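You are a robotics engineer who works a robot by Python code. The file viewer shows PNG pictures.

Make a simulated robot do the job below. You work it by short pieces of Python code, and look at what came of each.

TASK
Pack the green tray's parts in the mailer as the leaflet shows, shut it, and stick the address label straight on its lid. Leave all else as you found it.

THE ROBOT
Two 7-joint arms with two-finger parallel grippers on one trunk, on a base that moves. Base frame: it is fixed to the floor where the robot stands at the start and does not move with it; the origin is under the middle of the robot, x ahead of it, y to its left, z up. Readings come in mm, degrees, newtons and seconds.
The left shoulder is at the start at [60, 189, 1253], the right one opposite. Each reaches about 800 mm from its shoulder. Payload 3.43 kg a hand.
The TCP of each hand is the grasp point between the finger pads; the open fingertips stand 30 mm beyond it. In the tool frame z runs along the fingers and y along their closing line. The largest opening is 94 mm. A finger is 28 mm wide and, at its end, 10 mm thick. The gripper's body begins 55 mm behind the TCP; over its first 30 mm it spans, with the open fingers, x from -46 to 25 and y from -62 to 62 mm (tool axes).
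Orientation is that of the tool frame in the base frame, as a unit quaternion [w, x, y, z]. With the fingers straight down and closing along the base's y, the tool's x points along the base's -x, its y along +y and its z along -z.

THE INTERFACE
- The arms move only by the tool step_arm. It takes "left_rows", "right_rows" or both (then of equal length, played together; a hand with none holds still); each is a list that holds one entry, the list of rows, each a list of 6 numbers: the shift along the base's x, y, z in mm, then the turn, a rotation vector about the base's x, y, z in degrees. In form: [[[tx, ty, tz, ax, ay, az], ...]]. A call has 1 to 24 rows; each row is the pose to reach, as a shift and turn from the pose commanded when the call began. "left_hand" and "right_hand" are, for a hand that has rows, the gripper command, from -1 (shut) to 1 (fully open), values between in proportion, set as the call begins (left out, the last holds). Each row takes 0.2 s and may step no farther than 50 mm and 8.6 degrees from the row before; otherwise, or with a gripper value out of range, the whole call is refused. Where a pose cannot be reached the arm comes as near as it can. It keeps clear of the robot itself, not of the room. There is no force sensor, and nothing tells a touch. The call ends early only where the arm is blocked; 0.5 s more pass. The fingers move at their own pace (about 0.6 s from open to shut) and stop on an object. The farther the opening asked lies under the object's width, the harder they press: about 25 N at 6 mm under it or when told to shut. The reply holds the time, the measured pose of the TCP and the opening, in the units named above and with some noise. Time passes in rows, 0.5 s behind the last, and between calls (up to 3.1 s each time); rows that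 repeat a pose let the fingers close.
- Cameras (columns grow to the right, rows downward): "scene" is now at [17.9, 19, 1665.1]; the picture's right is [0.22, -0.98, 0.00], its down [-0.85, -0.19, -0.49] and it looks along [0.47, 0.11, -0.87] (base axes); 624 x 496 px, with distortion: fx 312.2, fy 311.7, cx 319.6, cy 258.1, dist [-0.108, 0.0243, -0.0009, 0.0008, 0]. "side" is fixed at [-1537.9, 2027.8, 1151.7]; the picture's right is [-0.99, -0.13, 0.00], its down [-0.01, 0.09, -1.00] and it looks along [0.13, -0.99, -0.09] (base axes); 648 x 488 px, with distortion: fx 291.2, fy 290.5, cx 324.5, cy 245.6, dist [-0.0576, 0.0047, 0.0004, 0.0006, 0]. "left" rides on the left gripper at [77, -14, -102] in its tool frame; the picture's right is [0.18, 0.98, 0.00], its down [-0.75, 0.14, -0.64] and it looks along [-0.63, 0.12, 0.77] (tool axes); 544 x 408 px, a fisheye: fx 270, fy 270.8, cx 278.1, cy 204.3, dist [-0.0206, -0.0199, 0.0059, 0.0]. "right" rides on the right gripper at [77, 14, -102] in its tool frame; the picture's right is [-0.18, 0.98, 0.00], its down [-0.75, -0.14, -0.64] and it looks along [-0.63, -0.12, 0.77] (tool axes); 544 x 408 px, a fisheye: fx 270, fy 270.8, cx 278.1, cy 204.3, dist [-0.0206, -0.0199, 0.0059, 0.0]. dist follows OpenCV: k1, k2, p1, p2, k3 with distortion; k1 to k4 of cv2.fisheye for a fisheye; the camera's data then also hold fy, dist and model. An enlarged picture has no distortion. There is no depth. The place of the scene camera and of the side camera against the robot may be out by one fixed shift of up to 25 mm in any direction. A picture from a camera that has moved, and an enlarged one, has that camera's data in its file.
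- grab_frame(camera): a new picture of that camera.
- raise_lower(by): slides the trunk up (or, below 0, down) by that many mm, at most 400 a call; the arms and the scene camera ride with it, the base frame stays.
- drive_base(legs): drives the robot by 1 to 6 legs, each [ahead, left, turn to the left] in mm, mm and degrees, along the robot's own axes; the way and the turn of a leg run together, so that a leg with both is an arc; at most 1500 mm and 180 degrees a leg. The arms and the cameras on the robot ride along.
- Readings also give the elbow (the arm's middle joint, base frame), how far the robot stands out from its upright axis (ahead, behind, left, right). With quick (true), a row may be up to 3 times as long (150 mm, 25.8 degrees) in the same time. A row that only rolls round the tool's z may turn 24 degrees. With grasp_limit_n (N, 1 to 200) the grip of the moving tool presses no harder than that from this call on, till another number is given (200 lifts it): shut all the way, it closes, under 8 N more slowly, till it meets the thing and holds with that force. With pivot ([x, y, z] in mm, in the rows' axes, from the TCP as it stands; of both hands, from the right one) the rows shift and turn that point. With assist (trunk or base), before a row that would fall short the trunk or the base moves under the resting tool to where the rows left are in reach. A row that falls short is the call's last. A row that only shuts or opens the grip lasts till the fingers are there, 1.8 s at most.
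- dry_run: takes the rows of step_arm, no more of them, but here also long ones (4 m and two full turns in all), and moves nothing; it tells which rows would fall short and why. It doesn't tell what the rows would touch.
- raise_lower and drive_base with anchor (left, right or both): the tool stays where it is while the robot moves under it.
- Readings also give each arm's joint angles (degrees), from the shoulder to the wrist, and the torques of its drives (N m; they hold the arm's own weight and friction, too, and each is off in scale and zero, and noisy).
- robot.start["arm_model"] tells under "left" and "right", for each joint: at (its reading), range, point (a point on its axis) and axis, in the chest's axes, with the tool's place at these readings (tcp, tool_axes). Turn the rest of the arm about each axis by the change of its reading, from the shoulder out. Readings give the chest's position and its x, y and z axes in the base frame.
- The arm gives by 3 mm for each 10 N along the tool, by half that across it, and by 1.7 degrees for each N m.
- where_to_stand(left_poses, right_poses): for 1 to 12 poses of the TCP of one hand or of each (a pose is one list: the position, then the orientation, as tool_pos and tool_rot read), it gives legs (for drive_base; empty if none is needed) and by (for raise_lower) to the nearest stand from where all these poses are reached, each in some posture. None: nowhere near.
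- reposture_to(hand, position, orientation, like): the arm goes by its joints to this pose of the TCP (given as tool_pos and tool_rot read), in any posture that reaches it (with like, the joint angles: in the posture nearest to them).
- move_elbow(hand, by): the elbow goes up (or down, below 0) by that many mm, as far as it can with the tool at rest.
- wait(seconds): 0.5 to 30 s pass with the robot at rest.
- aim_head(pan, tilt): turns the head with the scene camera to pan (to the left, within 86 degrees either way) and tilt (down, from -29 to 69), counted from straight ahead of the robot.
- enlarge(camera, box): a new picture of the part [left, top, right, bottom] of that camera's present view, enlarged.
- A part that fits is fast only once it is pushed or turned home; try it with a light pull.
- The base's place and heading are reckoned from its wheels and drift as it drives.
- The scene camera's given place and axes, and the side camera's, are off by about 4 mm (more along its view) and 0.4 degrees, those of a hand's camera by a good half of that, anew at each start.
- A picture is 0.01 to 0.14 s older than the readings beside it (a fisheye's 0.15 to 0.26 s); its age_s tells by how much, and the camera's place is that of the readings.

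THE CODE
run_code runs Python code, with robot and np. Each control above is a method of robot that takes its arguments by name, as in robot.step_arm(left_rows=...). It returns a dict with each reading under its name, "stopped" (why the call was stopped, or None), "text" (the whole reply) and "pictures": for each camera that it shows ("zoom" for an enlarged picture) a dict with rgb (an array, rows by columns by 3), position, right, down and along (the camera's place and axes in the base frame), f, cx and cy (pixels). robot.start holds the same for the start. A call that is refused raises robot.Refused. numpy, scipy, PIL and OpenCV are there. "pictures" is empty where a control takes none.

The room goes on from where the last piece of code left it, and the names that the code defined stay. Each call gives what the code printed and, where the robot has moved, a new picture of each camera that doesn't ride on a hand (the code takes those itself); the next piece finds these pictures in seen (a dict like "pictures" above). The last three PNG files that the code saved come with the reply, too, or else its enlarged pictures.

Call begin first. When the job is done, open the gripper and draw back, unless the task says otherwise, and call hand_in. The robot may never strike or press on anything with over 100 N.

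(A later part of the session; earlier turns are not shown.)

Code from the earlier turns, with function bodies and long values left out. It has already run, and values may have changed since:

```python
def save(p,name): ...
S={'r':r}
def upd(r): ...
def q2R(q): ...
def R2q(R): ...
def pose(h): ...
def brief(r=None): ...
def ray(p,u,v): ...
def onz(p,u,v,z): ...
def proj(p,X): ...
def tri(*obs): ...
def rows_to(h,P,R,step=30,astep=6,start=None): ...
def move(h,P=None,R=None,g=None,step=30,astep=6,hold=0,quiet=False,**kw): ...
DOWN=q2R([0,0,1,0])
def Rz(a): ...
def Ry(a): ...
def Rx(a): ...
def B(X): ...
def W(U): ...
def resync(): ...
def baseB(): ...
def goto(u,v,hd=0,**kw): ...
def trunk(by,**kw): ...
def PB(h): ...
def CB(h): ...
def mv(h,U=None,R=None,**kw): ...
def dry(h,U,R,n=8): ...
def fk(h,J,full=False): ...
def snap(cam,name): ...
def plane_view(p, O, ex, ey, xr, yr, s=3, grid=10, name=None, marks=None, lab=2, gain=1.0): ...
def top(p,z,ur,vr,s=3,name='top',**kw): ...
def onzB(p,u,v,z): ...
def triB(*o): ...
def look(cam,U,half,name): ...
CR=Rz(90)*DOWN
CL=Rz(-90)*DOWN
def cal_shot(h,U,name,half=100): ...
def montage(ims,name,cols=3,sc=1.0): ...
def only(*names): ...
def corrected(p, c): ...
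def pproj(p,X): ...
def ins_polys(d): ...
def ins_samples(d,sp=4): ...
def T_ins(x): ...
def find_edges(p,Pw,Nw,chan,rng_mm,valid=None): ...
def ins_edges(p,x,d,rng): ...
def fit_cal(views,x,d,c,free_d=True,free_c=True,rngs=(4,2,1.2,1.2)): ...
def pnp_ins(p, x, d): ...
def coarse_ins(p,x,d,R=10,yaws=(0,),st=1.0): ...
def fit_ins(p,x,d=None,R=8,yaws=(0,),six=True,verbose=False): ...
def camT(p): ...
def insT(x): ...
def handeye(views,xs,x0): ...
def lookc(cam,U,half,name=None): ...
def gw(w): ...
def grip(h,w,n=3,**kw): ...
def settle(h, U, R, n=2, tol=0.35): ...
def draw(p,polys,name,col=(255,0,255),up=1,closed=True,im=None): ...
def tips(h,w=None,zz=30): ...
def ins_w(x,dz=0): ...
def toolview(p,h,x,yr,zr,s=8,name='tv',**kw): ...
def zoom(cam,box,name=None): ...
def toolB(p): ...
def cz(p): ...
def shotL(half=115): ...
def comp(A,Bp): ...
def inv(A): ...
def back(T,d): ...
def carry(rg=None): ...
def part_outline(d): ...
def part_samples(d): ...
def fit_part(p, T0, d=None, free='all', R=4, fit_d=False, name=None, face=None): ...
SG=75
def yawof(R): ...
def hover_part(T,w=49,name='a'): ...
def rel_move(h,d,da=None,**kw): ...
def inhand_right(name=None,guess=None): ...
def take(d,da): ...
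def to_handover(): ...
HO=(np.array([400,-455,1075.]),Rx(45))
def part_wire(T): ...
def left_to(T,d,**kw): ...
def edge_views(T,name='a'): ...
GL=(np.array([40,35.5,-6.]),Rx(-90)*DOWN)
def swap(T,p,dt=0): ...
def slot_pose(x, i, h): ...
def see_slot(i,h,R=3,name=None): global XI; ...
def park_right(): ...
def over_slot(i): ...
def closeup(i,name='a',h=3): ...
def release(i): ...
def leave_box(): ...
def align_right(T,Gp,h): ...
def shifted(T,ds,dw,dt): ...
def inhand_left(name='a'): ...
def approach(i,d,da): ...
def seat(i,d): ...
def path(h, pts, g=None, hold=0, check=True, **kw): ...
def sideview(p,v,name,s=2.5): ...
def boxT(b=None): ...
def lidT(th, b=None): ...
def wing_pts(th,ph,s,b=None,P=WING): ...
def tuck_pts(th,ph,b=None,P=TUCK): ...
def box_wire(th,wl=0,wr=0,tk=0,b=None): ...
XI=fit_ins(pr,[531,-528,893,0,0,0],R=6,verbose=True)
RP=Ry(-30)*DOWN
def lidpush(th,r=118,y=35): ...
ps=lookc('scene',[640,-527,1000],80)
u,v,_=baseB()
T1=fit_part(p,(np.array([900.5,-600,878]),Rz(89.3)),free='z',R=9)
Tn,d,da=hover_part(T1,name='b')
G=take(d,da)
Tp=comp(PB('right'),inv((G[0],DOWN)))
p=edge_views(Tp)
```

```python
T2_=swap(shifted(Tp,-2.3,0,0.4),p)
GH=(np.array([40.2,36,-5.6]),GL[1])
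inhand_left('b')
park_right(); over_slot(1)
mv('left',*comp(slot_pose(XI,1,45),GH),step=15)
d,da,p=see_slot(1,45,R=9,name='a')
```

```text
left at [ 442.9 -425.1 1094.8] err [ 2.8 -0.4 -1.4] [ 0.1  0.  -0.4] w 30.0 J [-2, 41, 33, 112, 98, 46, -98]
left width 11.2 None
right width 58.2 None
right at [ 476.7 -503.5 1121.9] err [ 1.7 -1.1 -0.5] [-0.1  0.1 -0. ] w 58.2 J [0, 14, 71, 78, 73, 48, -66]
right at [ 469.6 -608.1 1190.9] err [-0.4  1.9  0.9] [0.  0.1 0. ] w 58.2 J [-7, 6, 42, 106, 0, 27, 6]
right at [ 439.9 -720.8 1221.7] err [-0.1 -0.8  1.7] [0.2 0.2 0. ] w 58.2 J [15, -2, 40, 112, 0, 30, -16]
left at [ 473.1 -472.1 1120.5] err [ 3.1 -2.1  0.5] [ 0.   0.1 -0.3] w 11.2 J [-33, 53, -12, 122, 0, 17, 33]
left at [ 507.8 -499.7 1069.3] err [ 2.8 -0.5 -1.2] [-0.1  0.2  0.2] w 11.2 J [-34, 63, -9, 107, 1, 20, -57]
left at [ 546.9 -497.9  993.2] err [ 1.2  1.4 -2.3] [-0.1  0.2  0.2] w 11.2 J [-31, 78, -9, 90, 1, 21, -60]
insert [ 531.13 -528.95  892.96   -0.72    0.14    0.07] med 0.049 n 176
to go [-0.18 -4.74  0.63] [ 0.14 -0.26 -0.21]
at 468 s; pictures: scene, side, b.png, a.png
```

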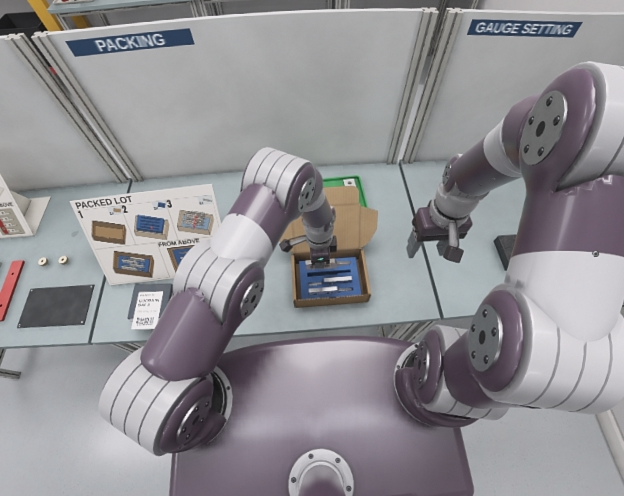

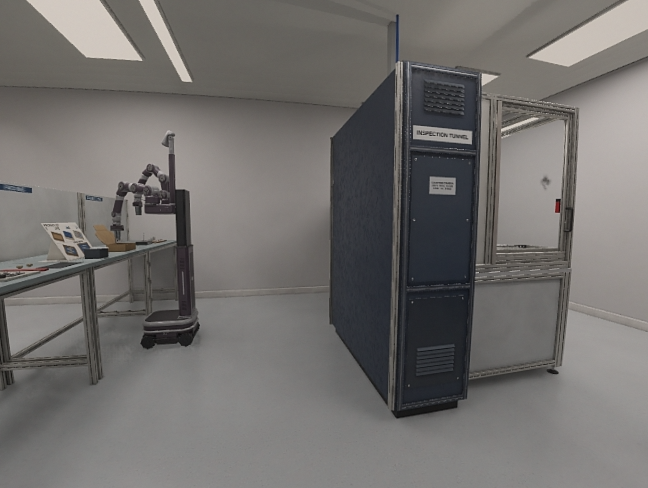

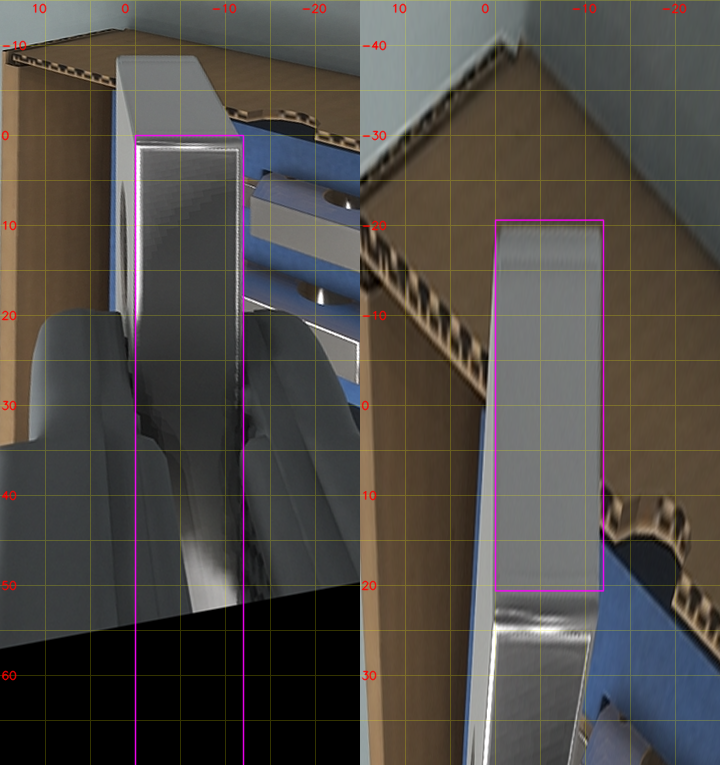

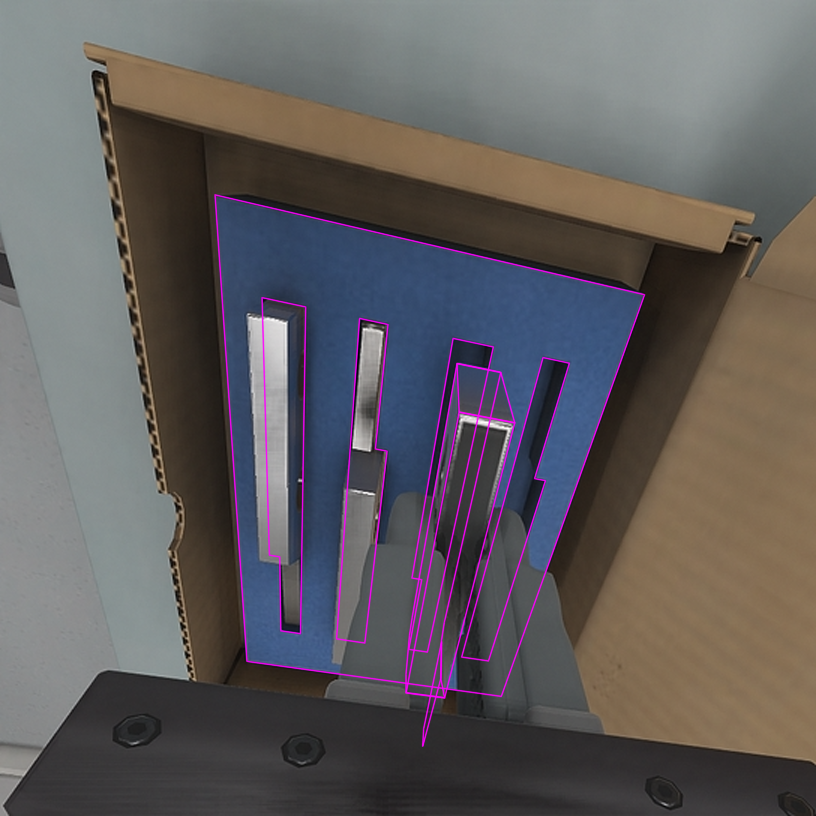

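```python
GH=(np.array([40.0,36,-5.7]),GL[1])
d=approach(1,d,da)
```

```text
left at [ 547.8 -503.6  959. ] err [ 2.2  0.4 -2.1] [-0.2  0.2 -0.1] w 11.2 J [-31, 83, -8, 84, 0, 20, -59]
insert [ 532.55 -528.25  891.37   -0.77   -0.06    0.23] med 0.047 n 144
to go [ 0.3  -0.02 -7.89] [0.09 0.18 0.32]
left at [ 548.8 -504.2  954.3] err [ 3.  -0.2  1.1] [ 0.2 -0.  -0. ] w 11.2 J [-32, 85, -8, 82, -1, 21, -58]
insert [ 532.34 -529.84  894.04   -0.72   -0.27    0.68] med 0.036 n 136
to go [-0.32  0.59 -0.27] [-0.35 -0.06 -0.04]
left at [ 549.1 -504.1  954.2] err [ 3.6 -0.7  1.3] [ 0.1  0.2 -0.1] w 11.2 J [-31, 85, -8, 82, 0, 21, -59]
insert [ 532.1  -529.5   892.44   -0.75    0.01    0.52] med 0.05 n 139
to go [-0.61  0.26 -0.18] [-0.02 -0.22 -0.07]
at 472 s; pictures: scene, side, a.png, b.png
```

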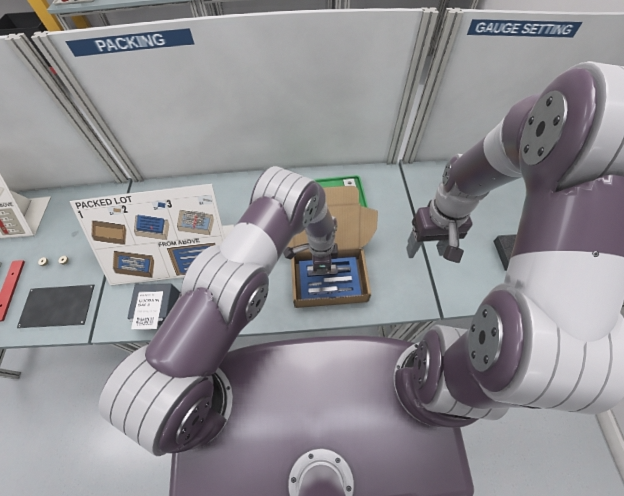

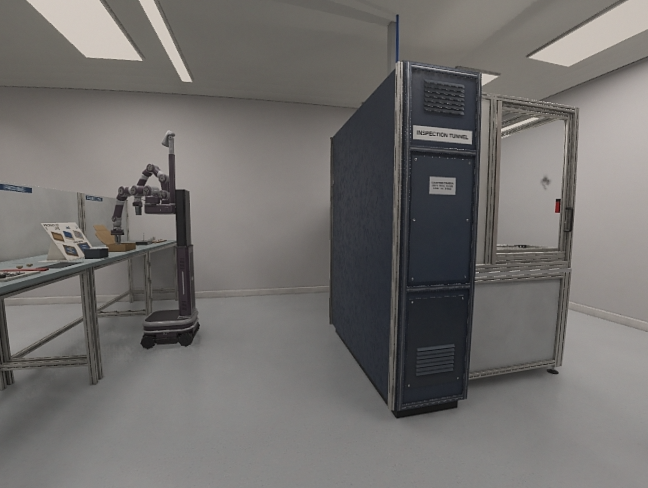

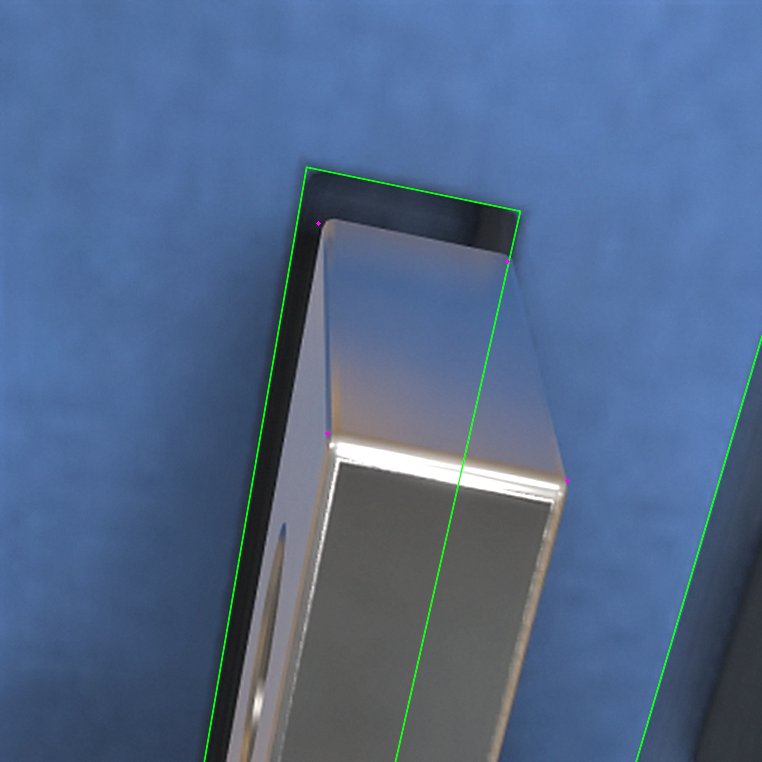

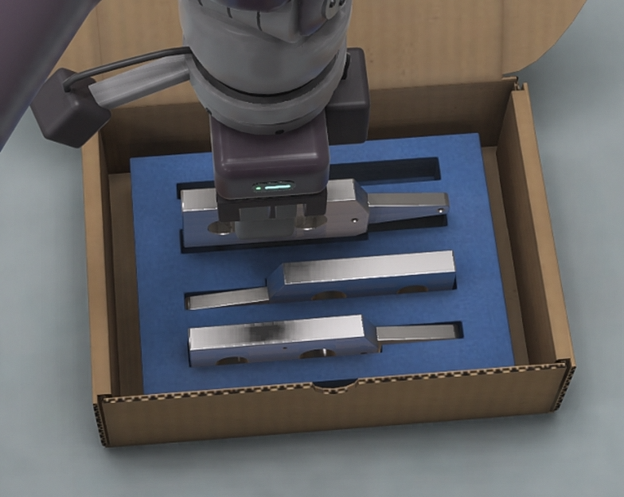

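```python
for k in range(3):
    rel_move('left',[d[0],d[1],0]); d,da,p=see_slot(1,3)
    if abs(d[0])<0.35 and abs(d[1])<0.7: break
p,XI=seat(1,d)
lookc('scene',XI[:3],40,'c')
```

```text
left at [ 546.7 -502.9  952.5] err [ 1.7  0.3 -0.4] [ 0.1  0.2 -0.1] w 11.2 J [-31, 85, -8, 83, 0, 21, -59]
insert [ 531.55 -528.01  892.8    -0.72   -0.14    0.76] med 0.033 n 139
to go [0.47 0.02 0.21] [-0.05 -0.18 -0.04]
left at [ 546.8 -502.9  952.6] err [ 1.4  0.2 -0.3] [ 0.1  0.3 -0.1] w 11.2 J [-31, 85, -8, 83, 0, 21, -59]
insert [ 531.53 -528.    892.85   -0.72   -0.14    0.76] med 0.033 n 137
to go [0.45 0.03 0.26] [-0.05 -0.18 -0.04]
left at [ 549.4 -502.7  952.3] err [ 3.5  0.4 -0.6] [ 0.1  0.3 -0.1] w 11.2 J [-31, 85, -8, 82, 0, 21, -59]
insert [ 531.65 -529.03  892.28   -0.63   -0.16    0.83] med 0.029 n 137
to go [-0.63 -0.04  0.49] [-0.04 -0.23 -0.03]
left at [ 547.  -501.6  941.6] err [ 1.2  1.5 -0.8] [ 0.1  0.3 -0.1] w 11.2 J [-31, 86, -8, 81, 0, 21, -59]
insert [ 531.64 -529.82  892.66   -0.64   -0.16    0.97] med 0.025 n 126
to go [-0.1   0.01 -0.57] [-0.01 -0.26 -0.04]
left at [ 548.6 -502.3  928. ] err [ 2.7  0.8 -1.3] [ 0.1  0.3 -0.1] w 11.2 J [-31, 89, -8, 78, 0, 21, -59]
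insert [ 532.49 -530.02  893.44   -0.69   -0.13    0.54] med 0.024 n 121
to go [-0.38 -0.03  0.18] [-0.01 -0.14 -0.05]
left width 18.3 None
left at [ 548.2 -504.   953.8] err [ 2.3 -0.9 -0.5] [ 0.1  0.3 -0.1] w 18.3 J [-32, 84, -8, 82, 0, 21, -59]
left at [ 506.5 -503.9 1004.6] err [ 1.5 -0.8  0.3] [ 0.2  0.1 -0.2] w 18.3 J [-34, 71, -4, 98, 0, 15, -56]
left width 60.2 None
insert [ 531.77 -529.28  892.49   -0.68    0.07    0.11] med 0.061 n 169
at 485 s; pictures: scene, side, b.png, a.png, c.png
```

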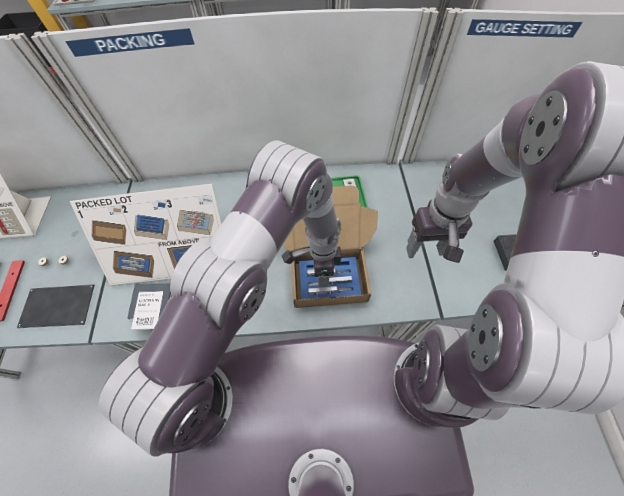

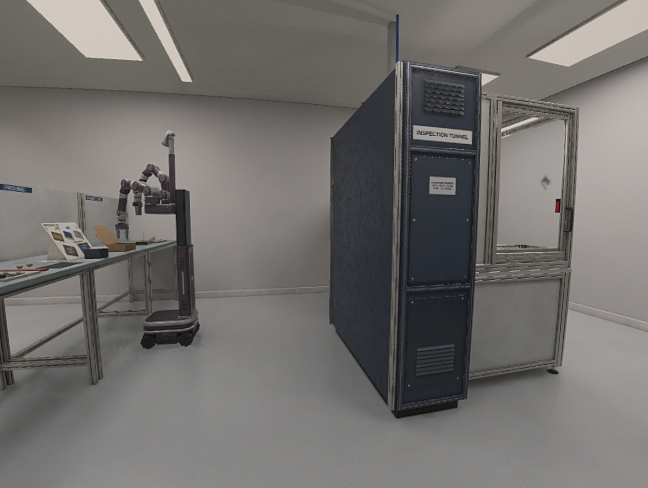

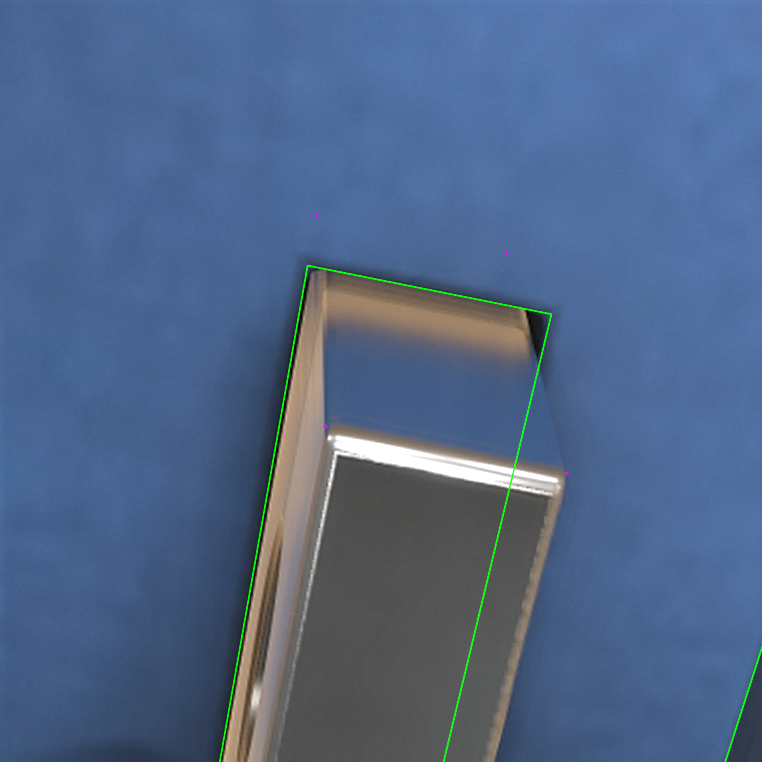

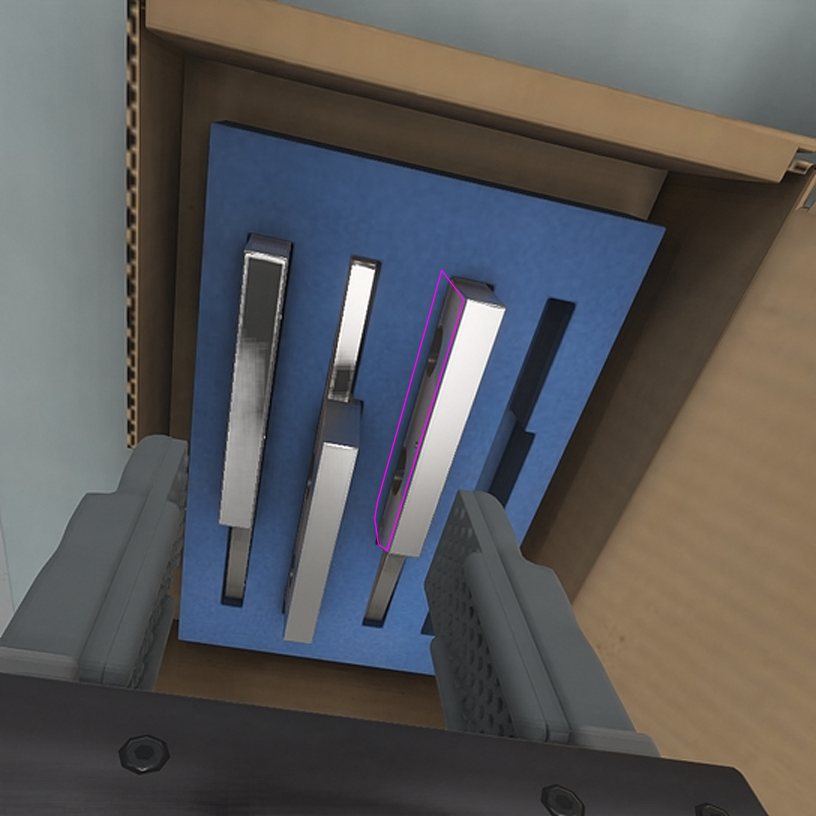

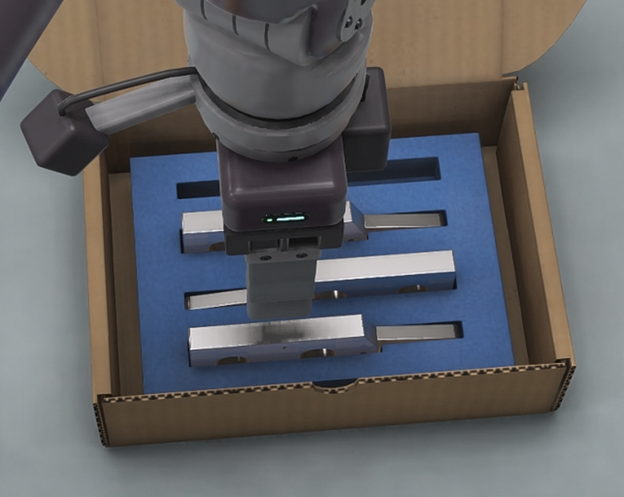

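```python
c,Rc=CB('left'); mv('left',[480,-490,1100],Rc,step=25); mv('left',[470,-420,1180],DOWN,step=30)
u,v,_=baseB()
mv('left',[u+330,v+230,1270],DOWN,step=40)
mv('right',[u+360,v-230,1265],CL,step=35,g=gw(47))
goto(352,-330)
R4=Rz(-176)*DOWN
mv('right',[850,-640,1200],Rz(-140)*DOWN,step=30)
mv('right',[865,-650,1020],R4,step=30)
upd(robot.wait(seconds=0.5))
p=lookc('right',[890,-650,877],125)
T4=fit_part(p,(np.array([944,-646,878]),Rz(183.9)),free='z',R=9)
top(p,878,(790,970),(-720,-590),s=4.5,name='a')
Tn,d,da=hover_part(T4,w=47,name='b')
```

```text
left at [ 482.4 -490.  1098.3] err [ 2.4 -0.  -1.7] [ 0.1 -0.  -0. ] w 60.2 J [-35, 54, -4, 112, 0, 18, -55]
left at [ 474.  -419.8 1177.5] err [ 4.   0.2 -2.5] [-0.1  0.   0. ] w 60.2 J [-26, 36, -2, 124, 0, 22, 26]
left at [ 431.8 -222.9 1270. ] err [0.5 0.  0. ] [-0.1  0.  -0.2] w 60.2 J [10, 13, -4, 139, 0, 32, -10]
right at [ 464.2 -683.1 1264.8] err [ 2.9 -0.1 -0.2] [ 0.2  0.1 -0.3] w 47.3 J [7, -3, 34, 109, 0, 39, 82]
base [ 349.1 -329.7   -0.5] stopped None out [411.0, 253.0, 283.0, 272.0]
right at [ 850.4 -640.  1200.7] err [0.4 0.  0.7] [-0.1 -0.1 -0.2] w 47.3 J [15, 31, 27, 76, 0, 45, 125]
right at [ 865.7 -650.2 1019.6] err [ 0.7 -0.2 -0.4] [ 0.1 -0.2 -0.1] w 47.3 J [16, 59, 29, 60, 0, 32, 160]
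part [ 946.1  -648.1   880.24] eul [   0.      0.   -175.85] med 0.028 n 125 
right at [ 868.9 -651.7  966.8] err [-2.4  1.8 -1.7] [ 0.2 -0.1 -0.1] w 47.3 J [16, 70, 27, 52, 0, 32, 160]
right at [ 872.  -653.7  922. ] err [ 0.7 -0.1 -1.5] [ 0.2 -0.1 -0.1] w 47.3 J [16, 80, 23, 44, 0, 32, 160]
part [ 944.62 -648.5   878.61] eul [   0.      0.   -175.71] med 0.081 n 125 
to go [  0.37  -1.7  -23.83] [-0.04  0.05  0.21]
at 506 s; pictures: scene, side, a.png, b.png
```

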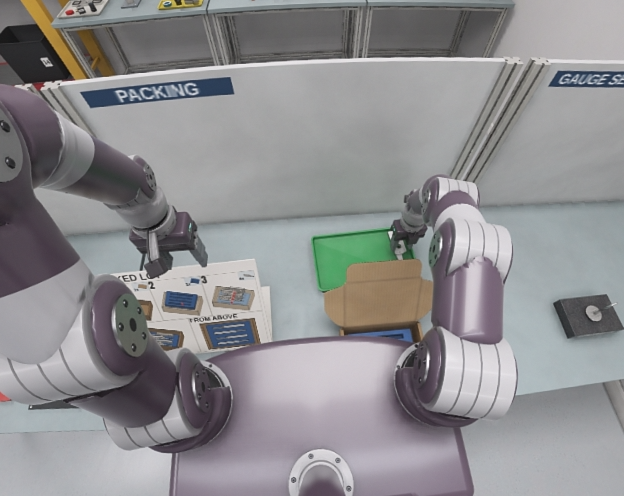

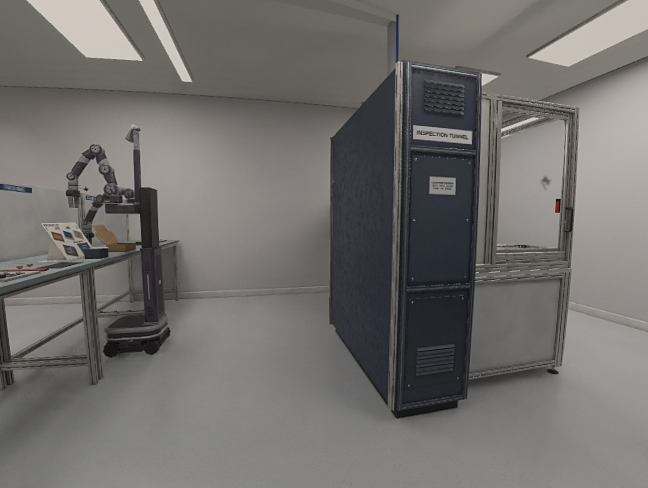

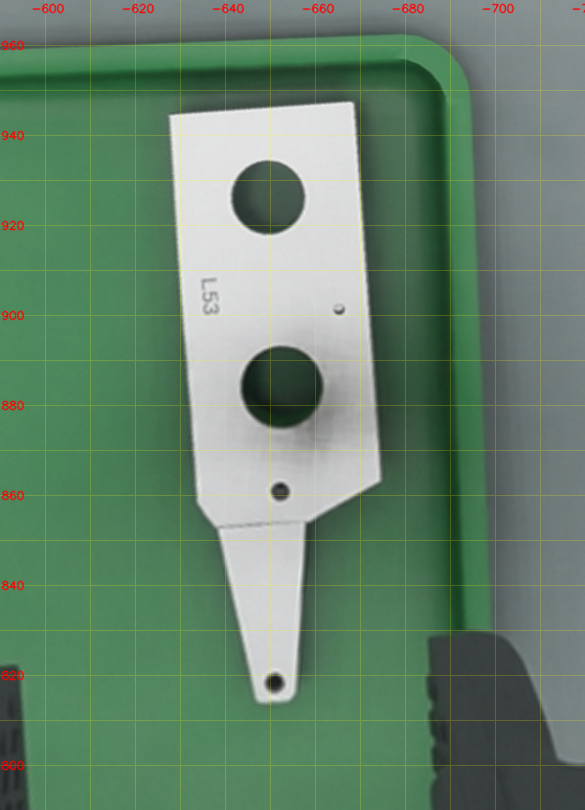

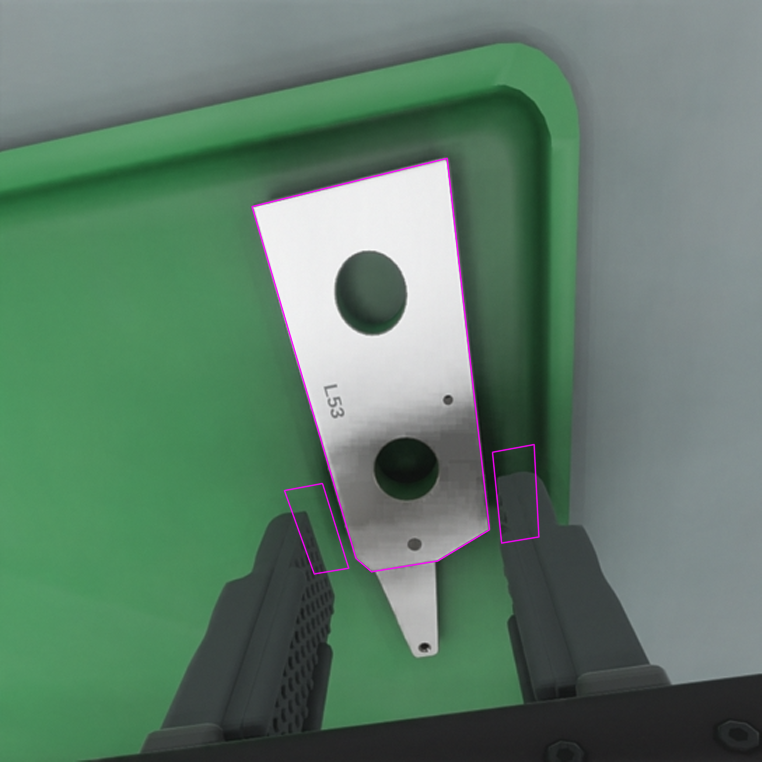

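```python
G=take(d+[0,0.6,0],da)
assert 39<S['r']['right_gripper_width']<43
```

```text
right at [ 872.  -653.5  922.2] err [ 0.3  1.1 -1.3] [ 0.1 -0.3 -0.3] w 47.3 J [16, 80, 23, 44, 0, 32, 160]
right at [ 872.2 -653.8  899.7] err [0.5 0.8 0. ] [ 0.1 -0.3 -0.3] w 47.3 J [16, 86, 20, 40, 0, 33, 160]
part [ 945.35 -650.29  877.89] eul [  -0.4     0.32 -175.82] med 0.077 n 125 
tool in part frame [74.59 -1.2  21.66] [ 0.39 -0.2  -0.25]
right width 41.3 None
part [ 945.9  -648.57  877.35] eul [  -0.06    0.26 -175.46] med 0.073 n 118 
tool in part frame [74.54 -0.46 21.59] [ 0.42 -0.26 -0.1 ]
right at [ 871.9 -654.6  933.7] err [ 0.2  0.  -1. ] [-0.3  0.1  0.1] w 41.3 J [16, 78, 24, 46, 0, 32, 160]
part [ 945.38 -648.33  912.76] eul [   0.41    0.46 -175.39] med 0.056 n 107 
tool in part frame [74.35 -0.34 21.78] [-0.02 -0.56 -0.17]
at 512 s; pictures: scene, side, a.png
```

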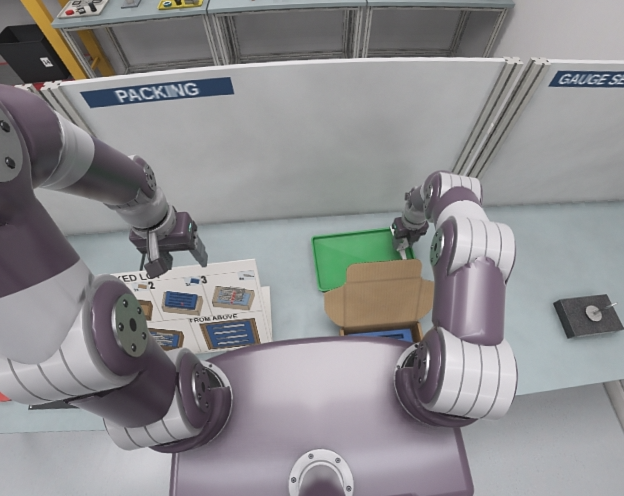

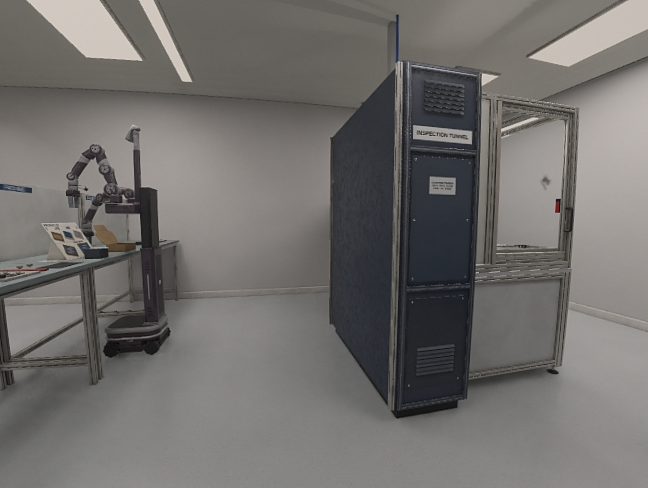

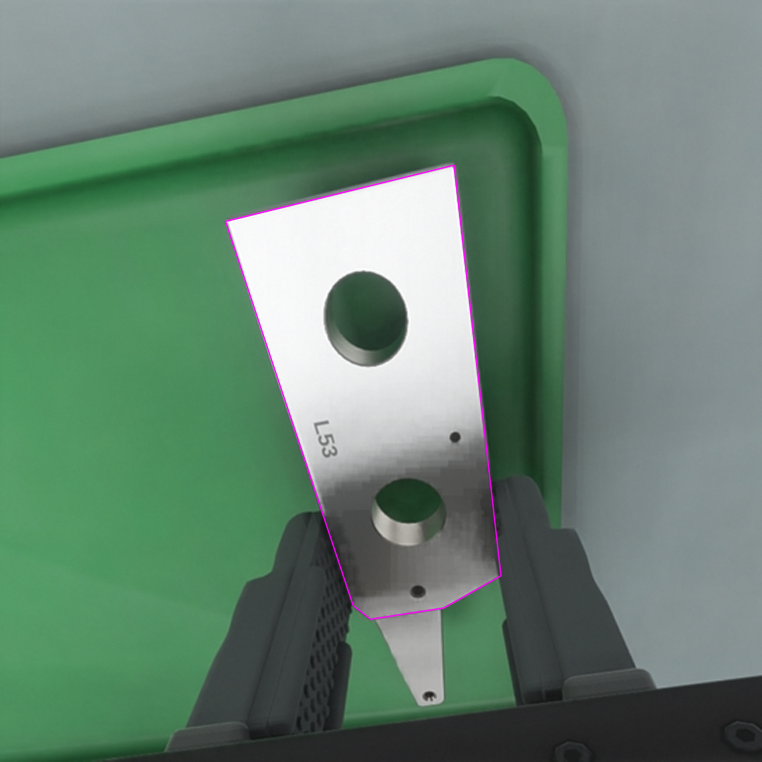

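```python
c,Rc=CB('right')
mv('right',[860,-645,1050],Rc,step=20)
mv('right',[830,-600,1200],CL,step=20,astep=5)
u,v,_=baseB()
mv('right',[u+360,v-180,1260],DOWN,step=25,astep=5)
goto(110,-465)
mv('right',[470,-600,1180],DOWN,step=25,astep=5)
mv('right',*comp(HO,(np.array([SG,0,22.]),DOWN)),step=20,astep=5)
mv('left',*back(comp(HO,GL),70),g=gw(30),step=30,grasp_limit_n=200)
upd(robot.wait(seconds=0.5))
G2=inhand_right('b',inv(G))
Tp=comp(PB('right'),inv((G[0],DOWN)))
left_to(Tp,25,step=15); upd(robot.wait(seconds=0.5))
p=edge_views(Tp)
```

```text
right at [ 858.  -645.7 1051. ] err [-2.  -0.7  1. ] [-0.3  0.1  0.1] w 41.3 J [15, 52, 30, 65, 0, 33, 160]
right at [ 828.5 -600.4 1199.4] err [-1.5 -0.4 -0.6] [-0.2  0.   0.1] w 41.3 J [10, 25, 30, 83, 0, 41, 79]
right at [ 706.9 -509.3 1258.1] err [-2.   0.4 -1.9] [ 0.   0.2 -0.1] w 41.3 J [-2, -3, 34, 111, 0, 38, 2]
base [ 117.2 -468.4   -0.6] stopped None out [401.0, 250.0, 281.0, 258.0]
right at [ 474.1 -599.3 1177.5] err [ 4.1  0.7 -2.5] [-0.1  0.2  0.1] w 41.3 J [-11, 8, 41, 107, 0, 24, 10]
right at [ 478.8 -469.9 1088.5] err [ 3.8  0.7 -2.1] [-0.1 -0.3 -0. ] w 41.3 J [-8, 16, 79, 69, 81, 45, -67]
left at [ 441.9 -375.6 1144.1] err [ 1.9  0.6 -1.3] [-0.1  0.2  0. ] w 30.3 J [11, 35, 23, 124, 82, 45, -93]
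part [ 403.84 -452.83 1074.62] eul [46.32 -0.15  0.03] med 0.044 n 70 
tool in part frame [74.61 -0.07 21.06] [-1.26 -0.04 -0.03]
left at [ 443.9 -406.6 1112.2] err [ 1.8  0.3 -1.8] [-0.2  0.  -0.2] w 30.3 J [4, 39, 27, 120, 92, 45, -99]
left tool in assumed part frame [40.23 62.71 -7.34] [-0.1  -0.13 -0.01]
at 533 s; pictures: scene, side, b.png, a.png
```

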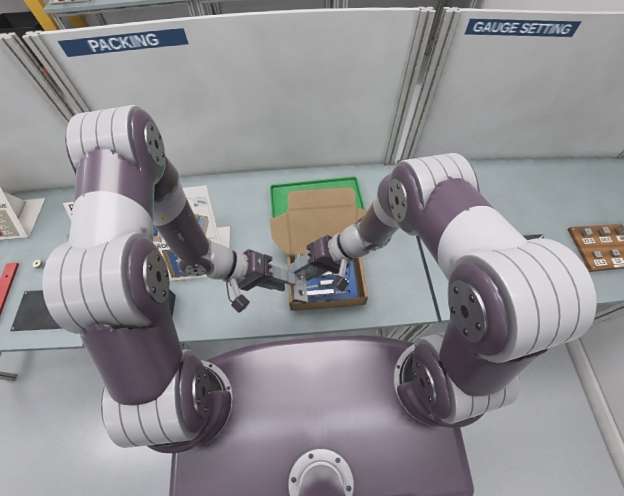

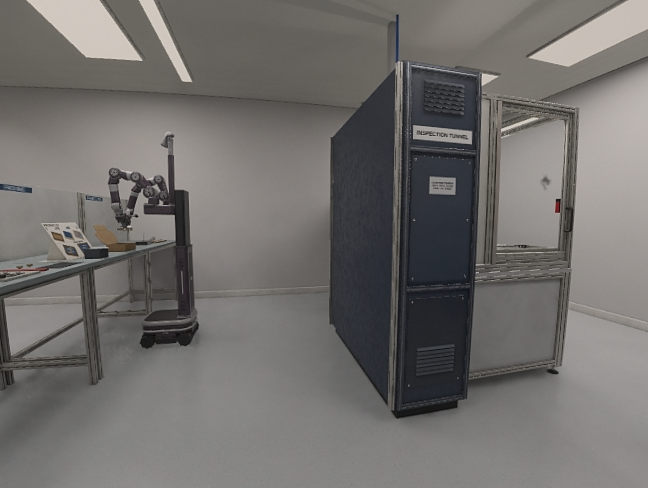

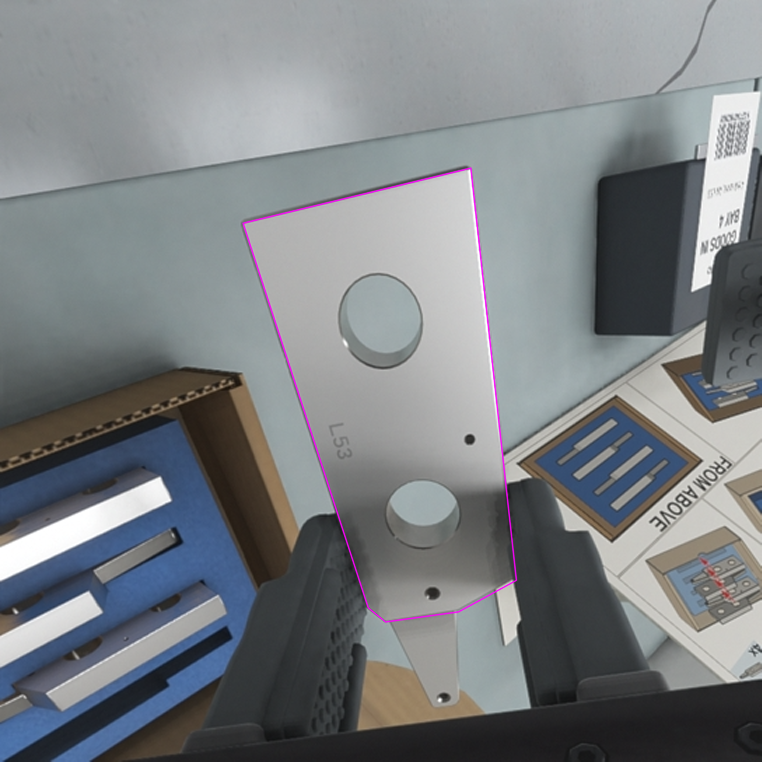

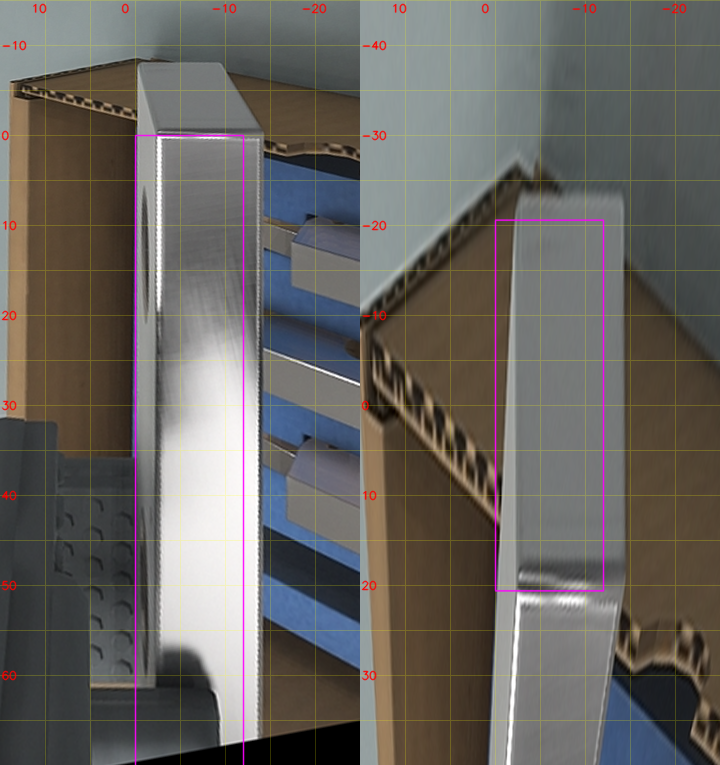

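```python
T2_=swap(shifted(Tp,-0.6,0,-2.2),p,dt=0.3)
GH=(np.array([40.2,36,-5.6]),GL[1])
inhand_left('b')
park_right(); over_slot(0)
mv('left',*comp(slot_pose(XI,0,45),GH),step=15)
d,da,p=see_slot(0,45,R=9,name='a')
```

```text
left at [ 441.1 -424.7 1094.4] err [-0.3  1.1 -0. ] [-0.2  0.  -0.2] w 30.3 J [0, 42, 30, 117, 99, 46, -102]
left width 11.5 None
right width 58.7 None
right at [ 478.  -501.9 1123.4] err [3.  0.4 1. ] [-0.1 -0.1  0.1] w 58.7 J [-2, 8, 76, 77, 74, 48, -64]
right at [ 473.5 -608.8 1190.8] err [3.5 1.2 0.8] [ 0.5 -0.1 -0.2] w 58.7 J [-9, 2, 44, 106, 1, 28, 8]
right at [ 444.7 -721.6 1220.4] err [ 4.7 -1.6  0.4] [ 0.6  0.  -0.1] w 58.7 J [13, -5, 42, 112, 1, 32, -15]
left at [ 470.7 -467.9 1118.9] err [ 0.7  2.1 -1.1] [-0.3  0.4 -0.3] w 11.5 J [-32, 51, -12, 127, 2, 14, 31]
left at [ 506.3 -555.3 1067.8] err [ 1.3  1.1 -1.3] [ 0.  -0.3  0.2] w 11.5 J [-40, 65, -12, 104, -1, 23, 130]
left at [ 579.  -554.1  992.4] err [ 0.7  2.2 -1.7] [ 0.  -0.3  0.2] w 11.5 J [-34, 83, -13, 79, 0, 30, 124]
insert [ 532.91 -530.02  892.24   -0.94   -0.07    0.62] med 0.047 n 114
to go [-0.99 -2.56  0.13] [-0.13  0.27 -0.38]
at 552 s; pictures: scene, side, b.png, a.png
```

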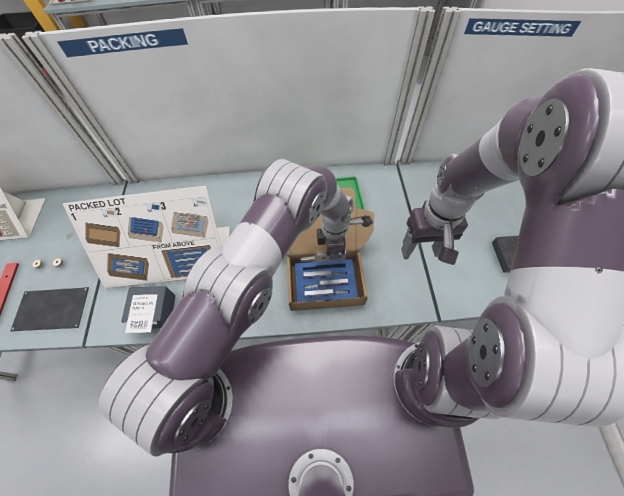

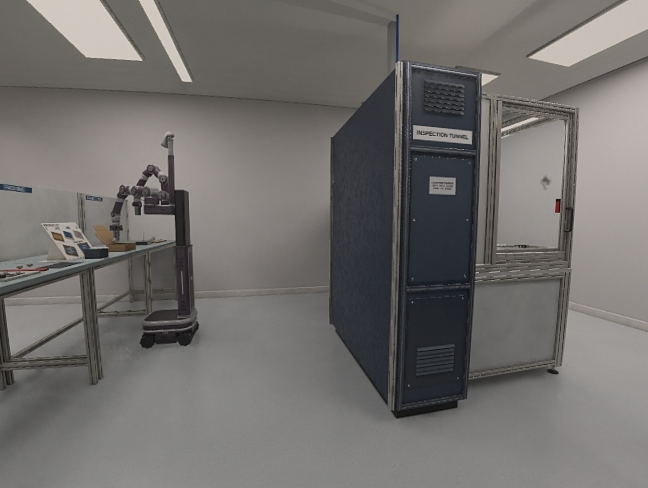

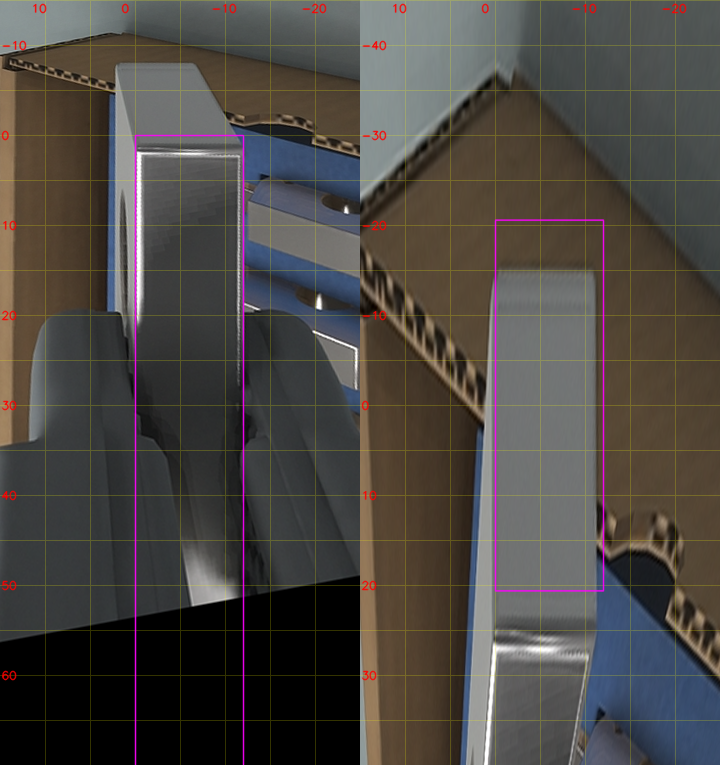

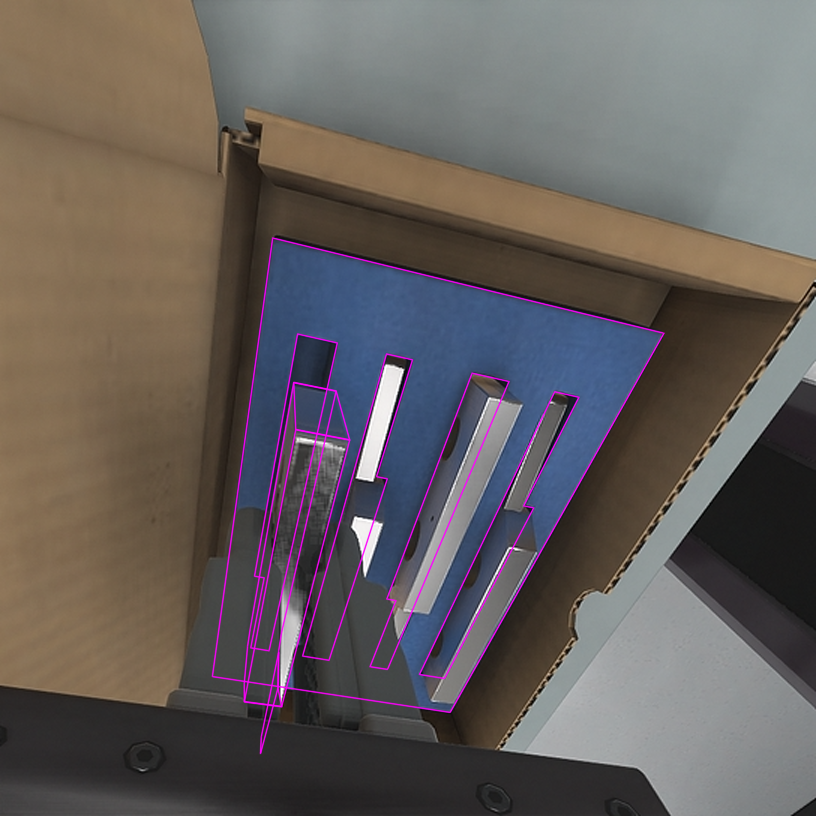

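```python
GH=(np.array([39.1,36,-5.8]),GL[1])
def see_slot(i,h,R=3,name=None):
    global XI
    upd(robot.wait(seconds=0.5))
    P,Rm=PB('left'); p=lookc('left',[P[0]+(XI[0]-P[0])*0.5,XI[1]+(-25 if i%2==0 else 25),XI[2]],135)
    x=np.r_[fit_ins(p,XI[:4],R=R,six=False,verbose=True),0,0]; XI=x
    tl=toolB(p); tgt=comp(slot_pose(x,i,h),GH)
    d=tgt[0]-tl[0]; da=(tgt[1]*tl[1].inv()).as_rotvec(degrees=True)
    print('to go',np.round(d,2),np.round(da,2))
    if name: draw(p,ins_w(x)+part_wire(comp(tl,inv(GH))),name,up=1.5)
    return d,da,p
d,da,p=see_slot(0,45)
d=approach(0,d,da)
```

```text
insert [ 532.86 -530.11  892.89   -0.97] med 0.068 n 114
to go [-1.16 -3.71  0.68] [-0.13  0.28 -0.4 ]
left at [ 579.  -560.   959.2] err [ 1.8  0.  -0.6] [-0.2 -0.4  0.3] w 11.5 J [-34, 89, -12, 72, 0, 30, 124]
insert [ 533.07 -530.74  893.61   -1.04] med 0.076 n 78
to go [-0.37  1.01 -6.47] [ 0.23  0.03 -0.08]
left at [ 578.5 -559.4  952.4] err [ 1.7 -0.4 -0.9] [ 0.1 -0.2 -0.2] w 11.5 J [-34, 90, -12, 71, 0, 31, 124]
insert [ 532.23 -531.12  893.09   -0.91] med 0.078 n 74
to go [0.59 0.25 0.13] [-0.11 -0.06  0.26]
left at [ 579.6 -559.1  952.2] err [ 2.3 -0.3 -1.2] [ 0.3 -0.1 -0.5] w 11.5 J [-34, 90, -12, 71, 0, 31, 124]
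insert [ 533.52 -531.2   892.07   -1.05] med 0.074 n 80
to go [-0.62  0.26 -0.25] [-0.17  0.    0.28]
at 557 s; pictures: scene, side, a.png, b.png
```

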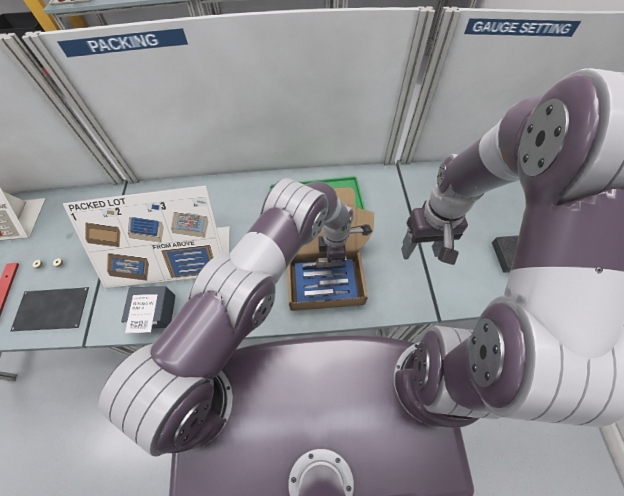

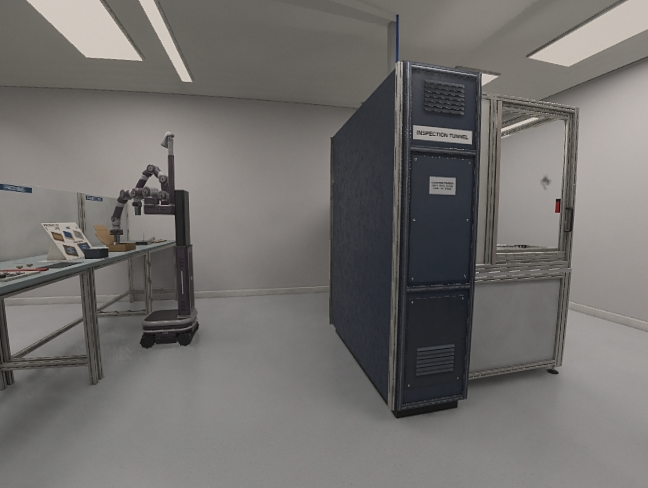

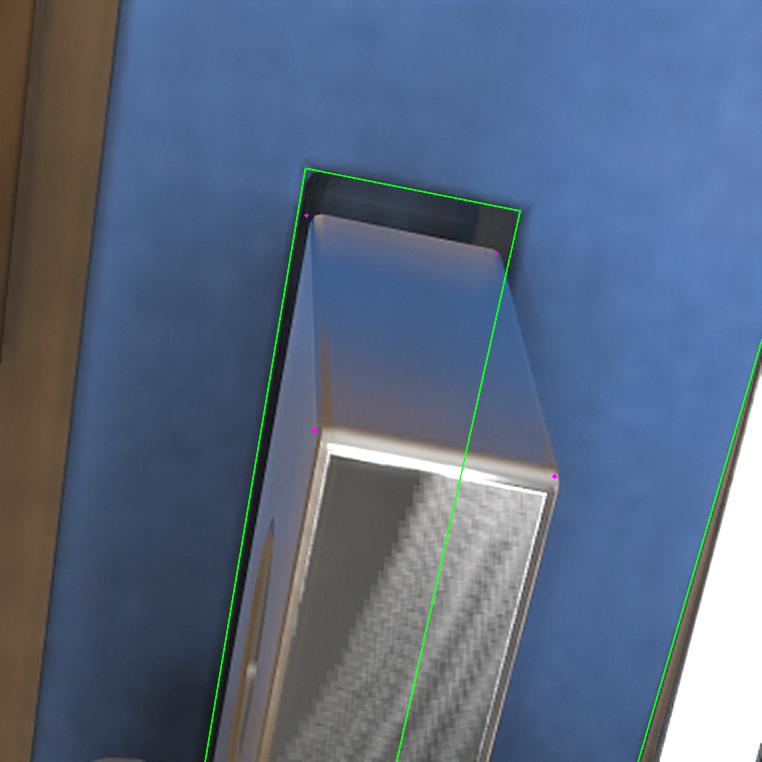

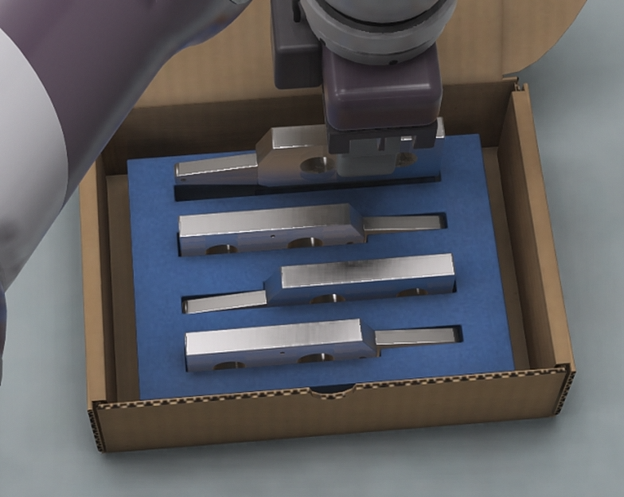

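```python
p,XI=seat(0,d)
mv('left',[480,-440,1120],Rz(30)*DOWN,step=25)
mv('left',[450,-330,1150],DOWN,step=30)
ps=lookc('scene',XI[:3],40,'c')
```

```text
left at [ 579.7 -557.6  941.1] err [ 2.4  1.2 -1.1] [ 0.3 -0.1 -0.4] w 11.5 J [-34, 92, -12, 69, 0, 31, 124]
insert [ 533.14 -529.87  894.07   -1.02] med 0.077 n 74
to go [-0.21  0.17  0.42] [-0.16 -0.18  0.21]
left at [ 578.9 -558.3  929.8] err [ 1.5  0.5 -0.3] [ 0.3 -0.1 -0.4] w 11.5 J [-34, 94, -12, 66, 0, 31, 124]
insert [ 531.73 -529.78  892.93   -0.95] med 0.076 n 69
to go [ 0.12 -0.62 -0.52] [-0.17 -0.13  0.2 ]
left width 18.6 None
left at [ 577.3 -557.8  955.4] err [-0.   1.   0.3] [0.2 0.  0.3] w 18.6 J [-34, 90, -12, 71, 0, 31, 124]
left at [ 506.  -558.  1005.7] err [1.  0.8 0.6] [ 0.2 -0.1  0.3] w 18.6 J [-40, 72, -6, 95, 0, 19, 130]
left width 60.3 None
insert [ 531.59 -529.25  892.89   -0.94   -0.01   -0.04] med 0.038 n 165
left at [ 481.9 -438.9 1119.6] err [ 1.9  1.1 -0.4] [-0.1 -0.  -0.3] w 60.3 J [-27, 45, -2, 123, 1, 14, 57]
left at [ 450.7 -328.3 1149.2] err [ 0.7  1.7 -0.8] [-0.3 -0.2  0.1] w 60.3 J [-10, 33, 2, 137, 3, 8, 7]
at 571 s; pictures: scene, side, b.png, a.png, c.png
```

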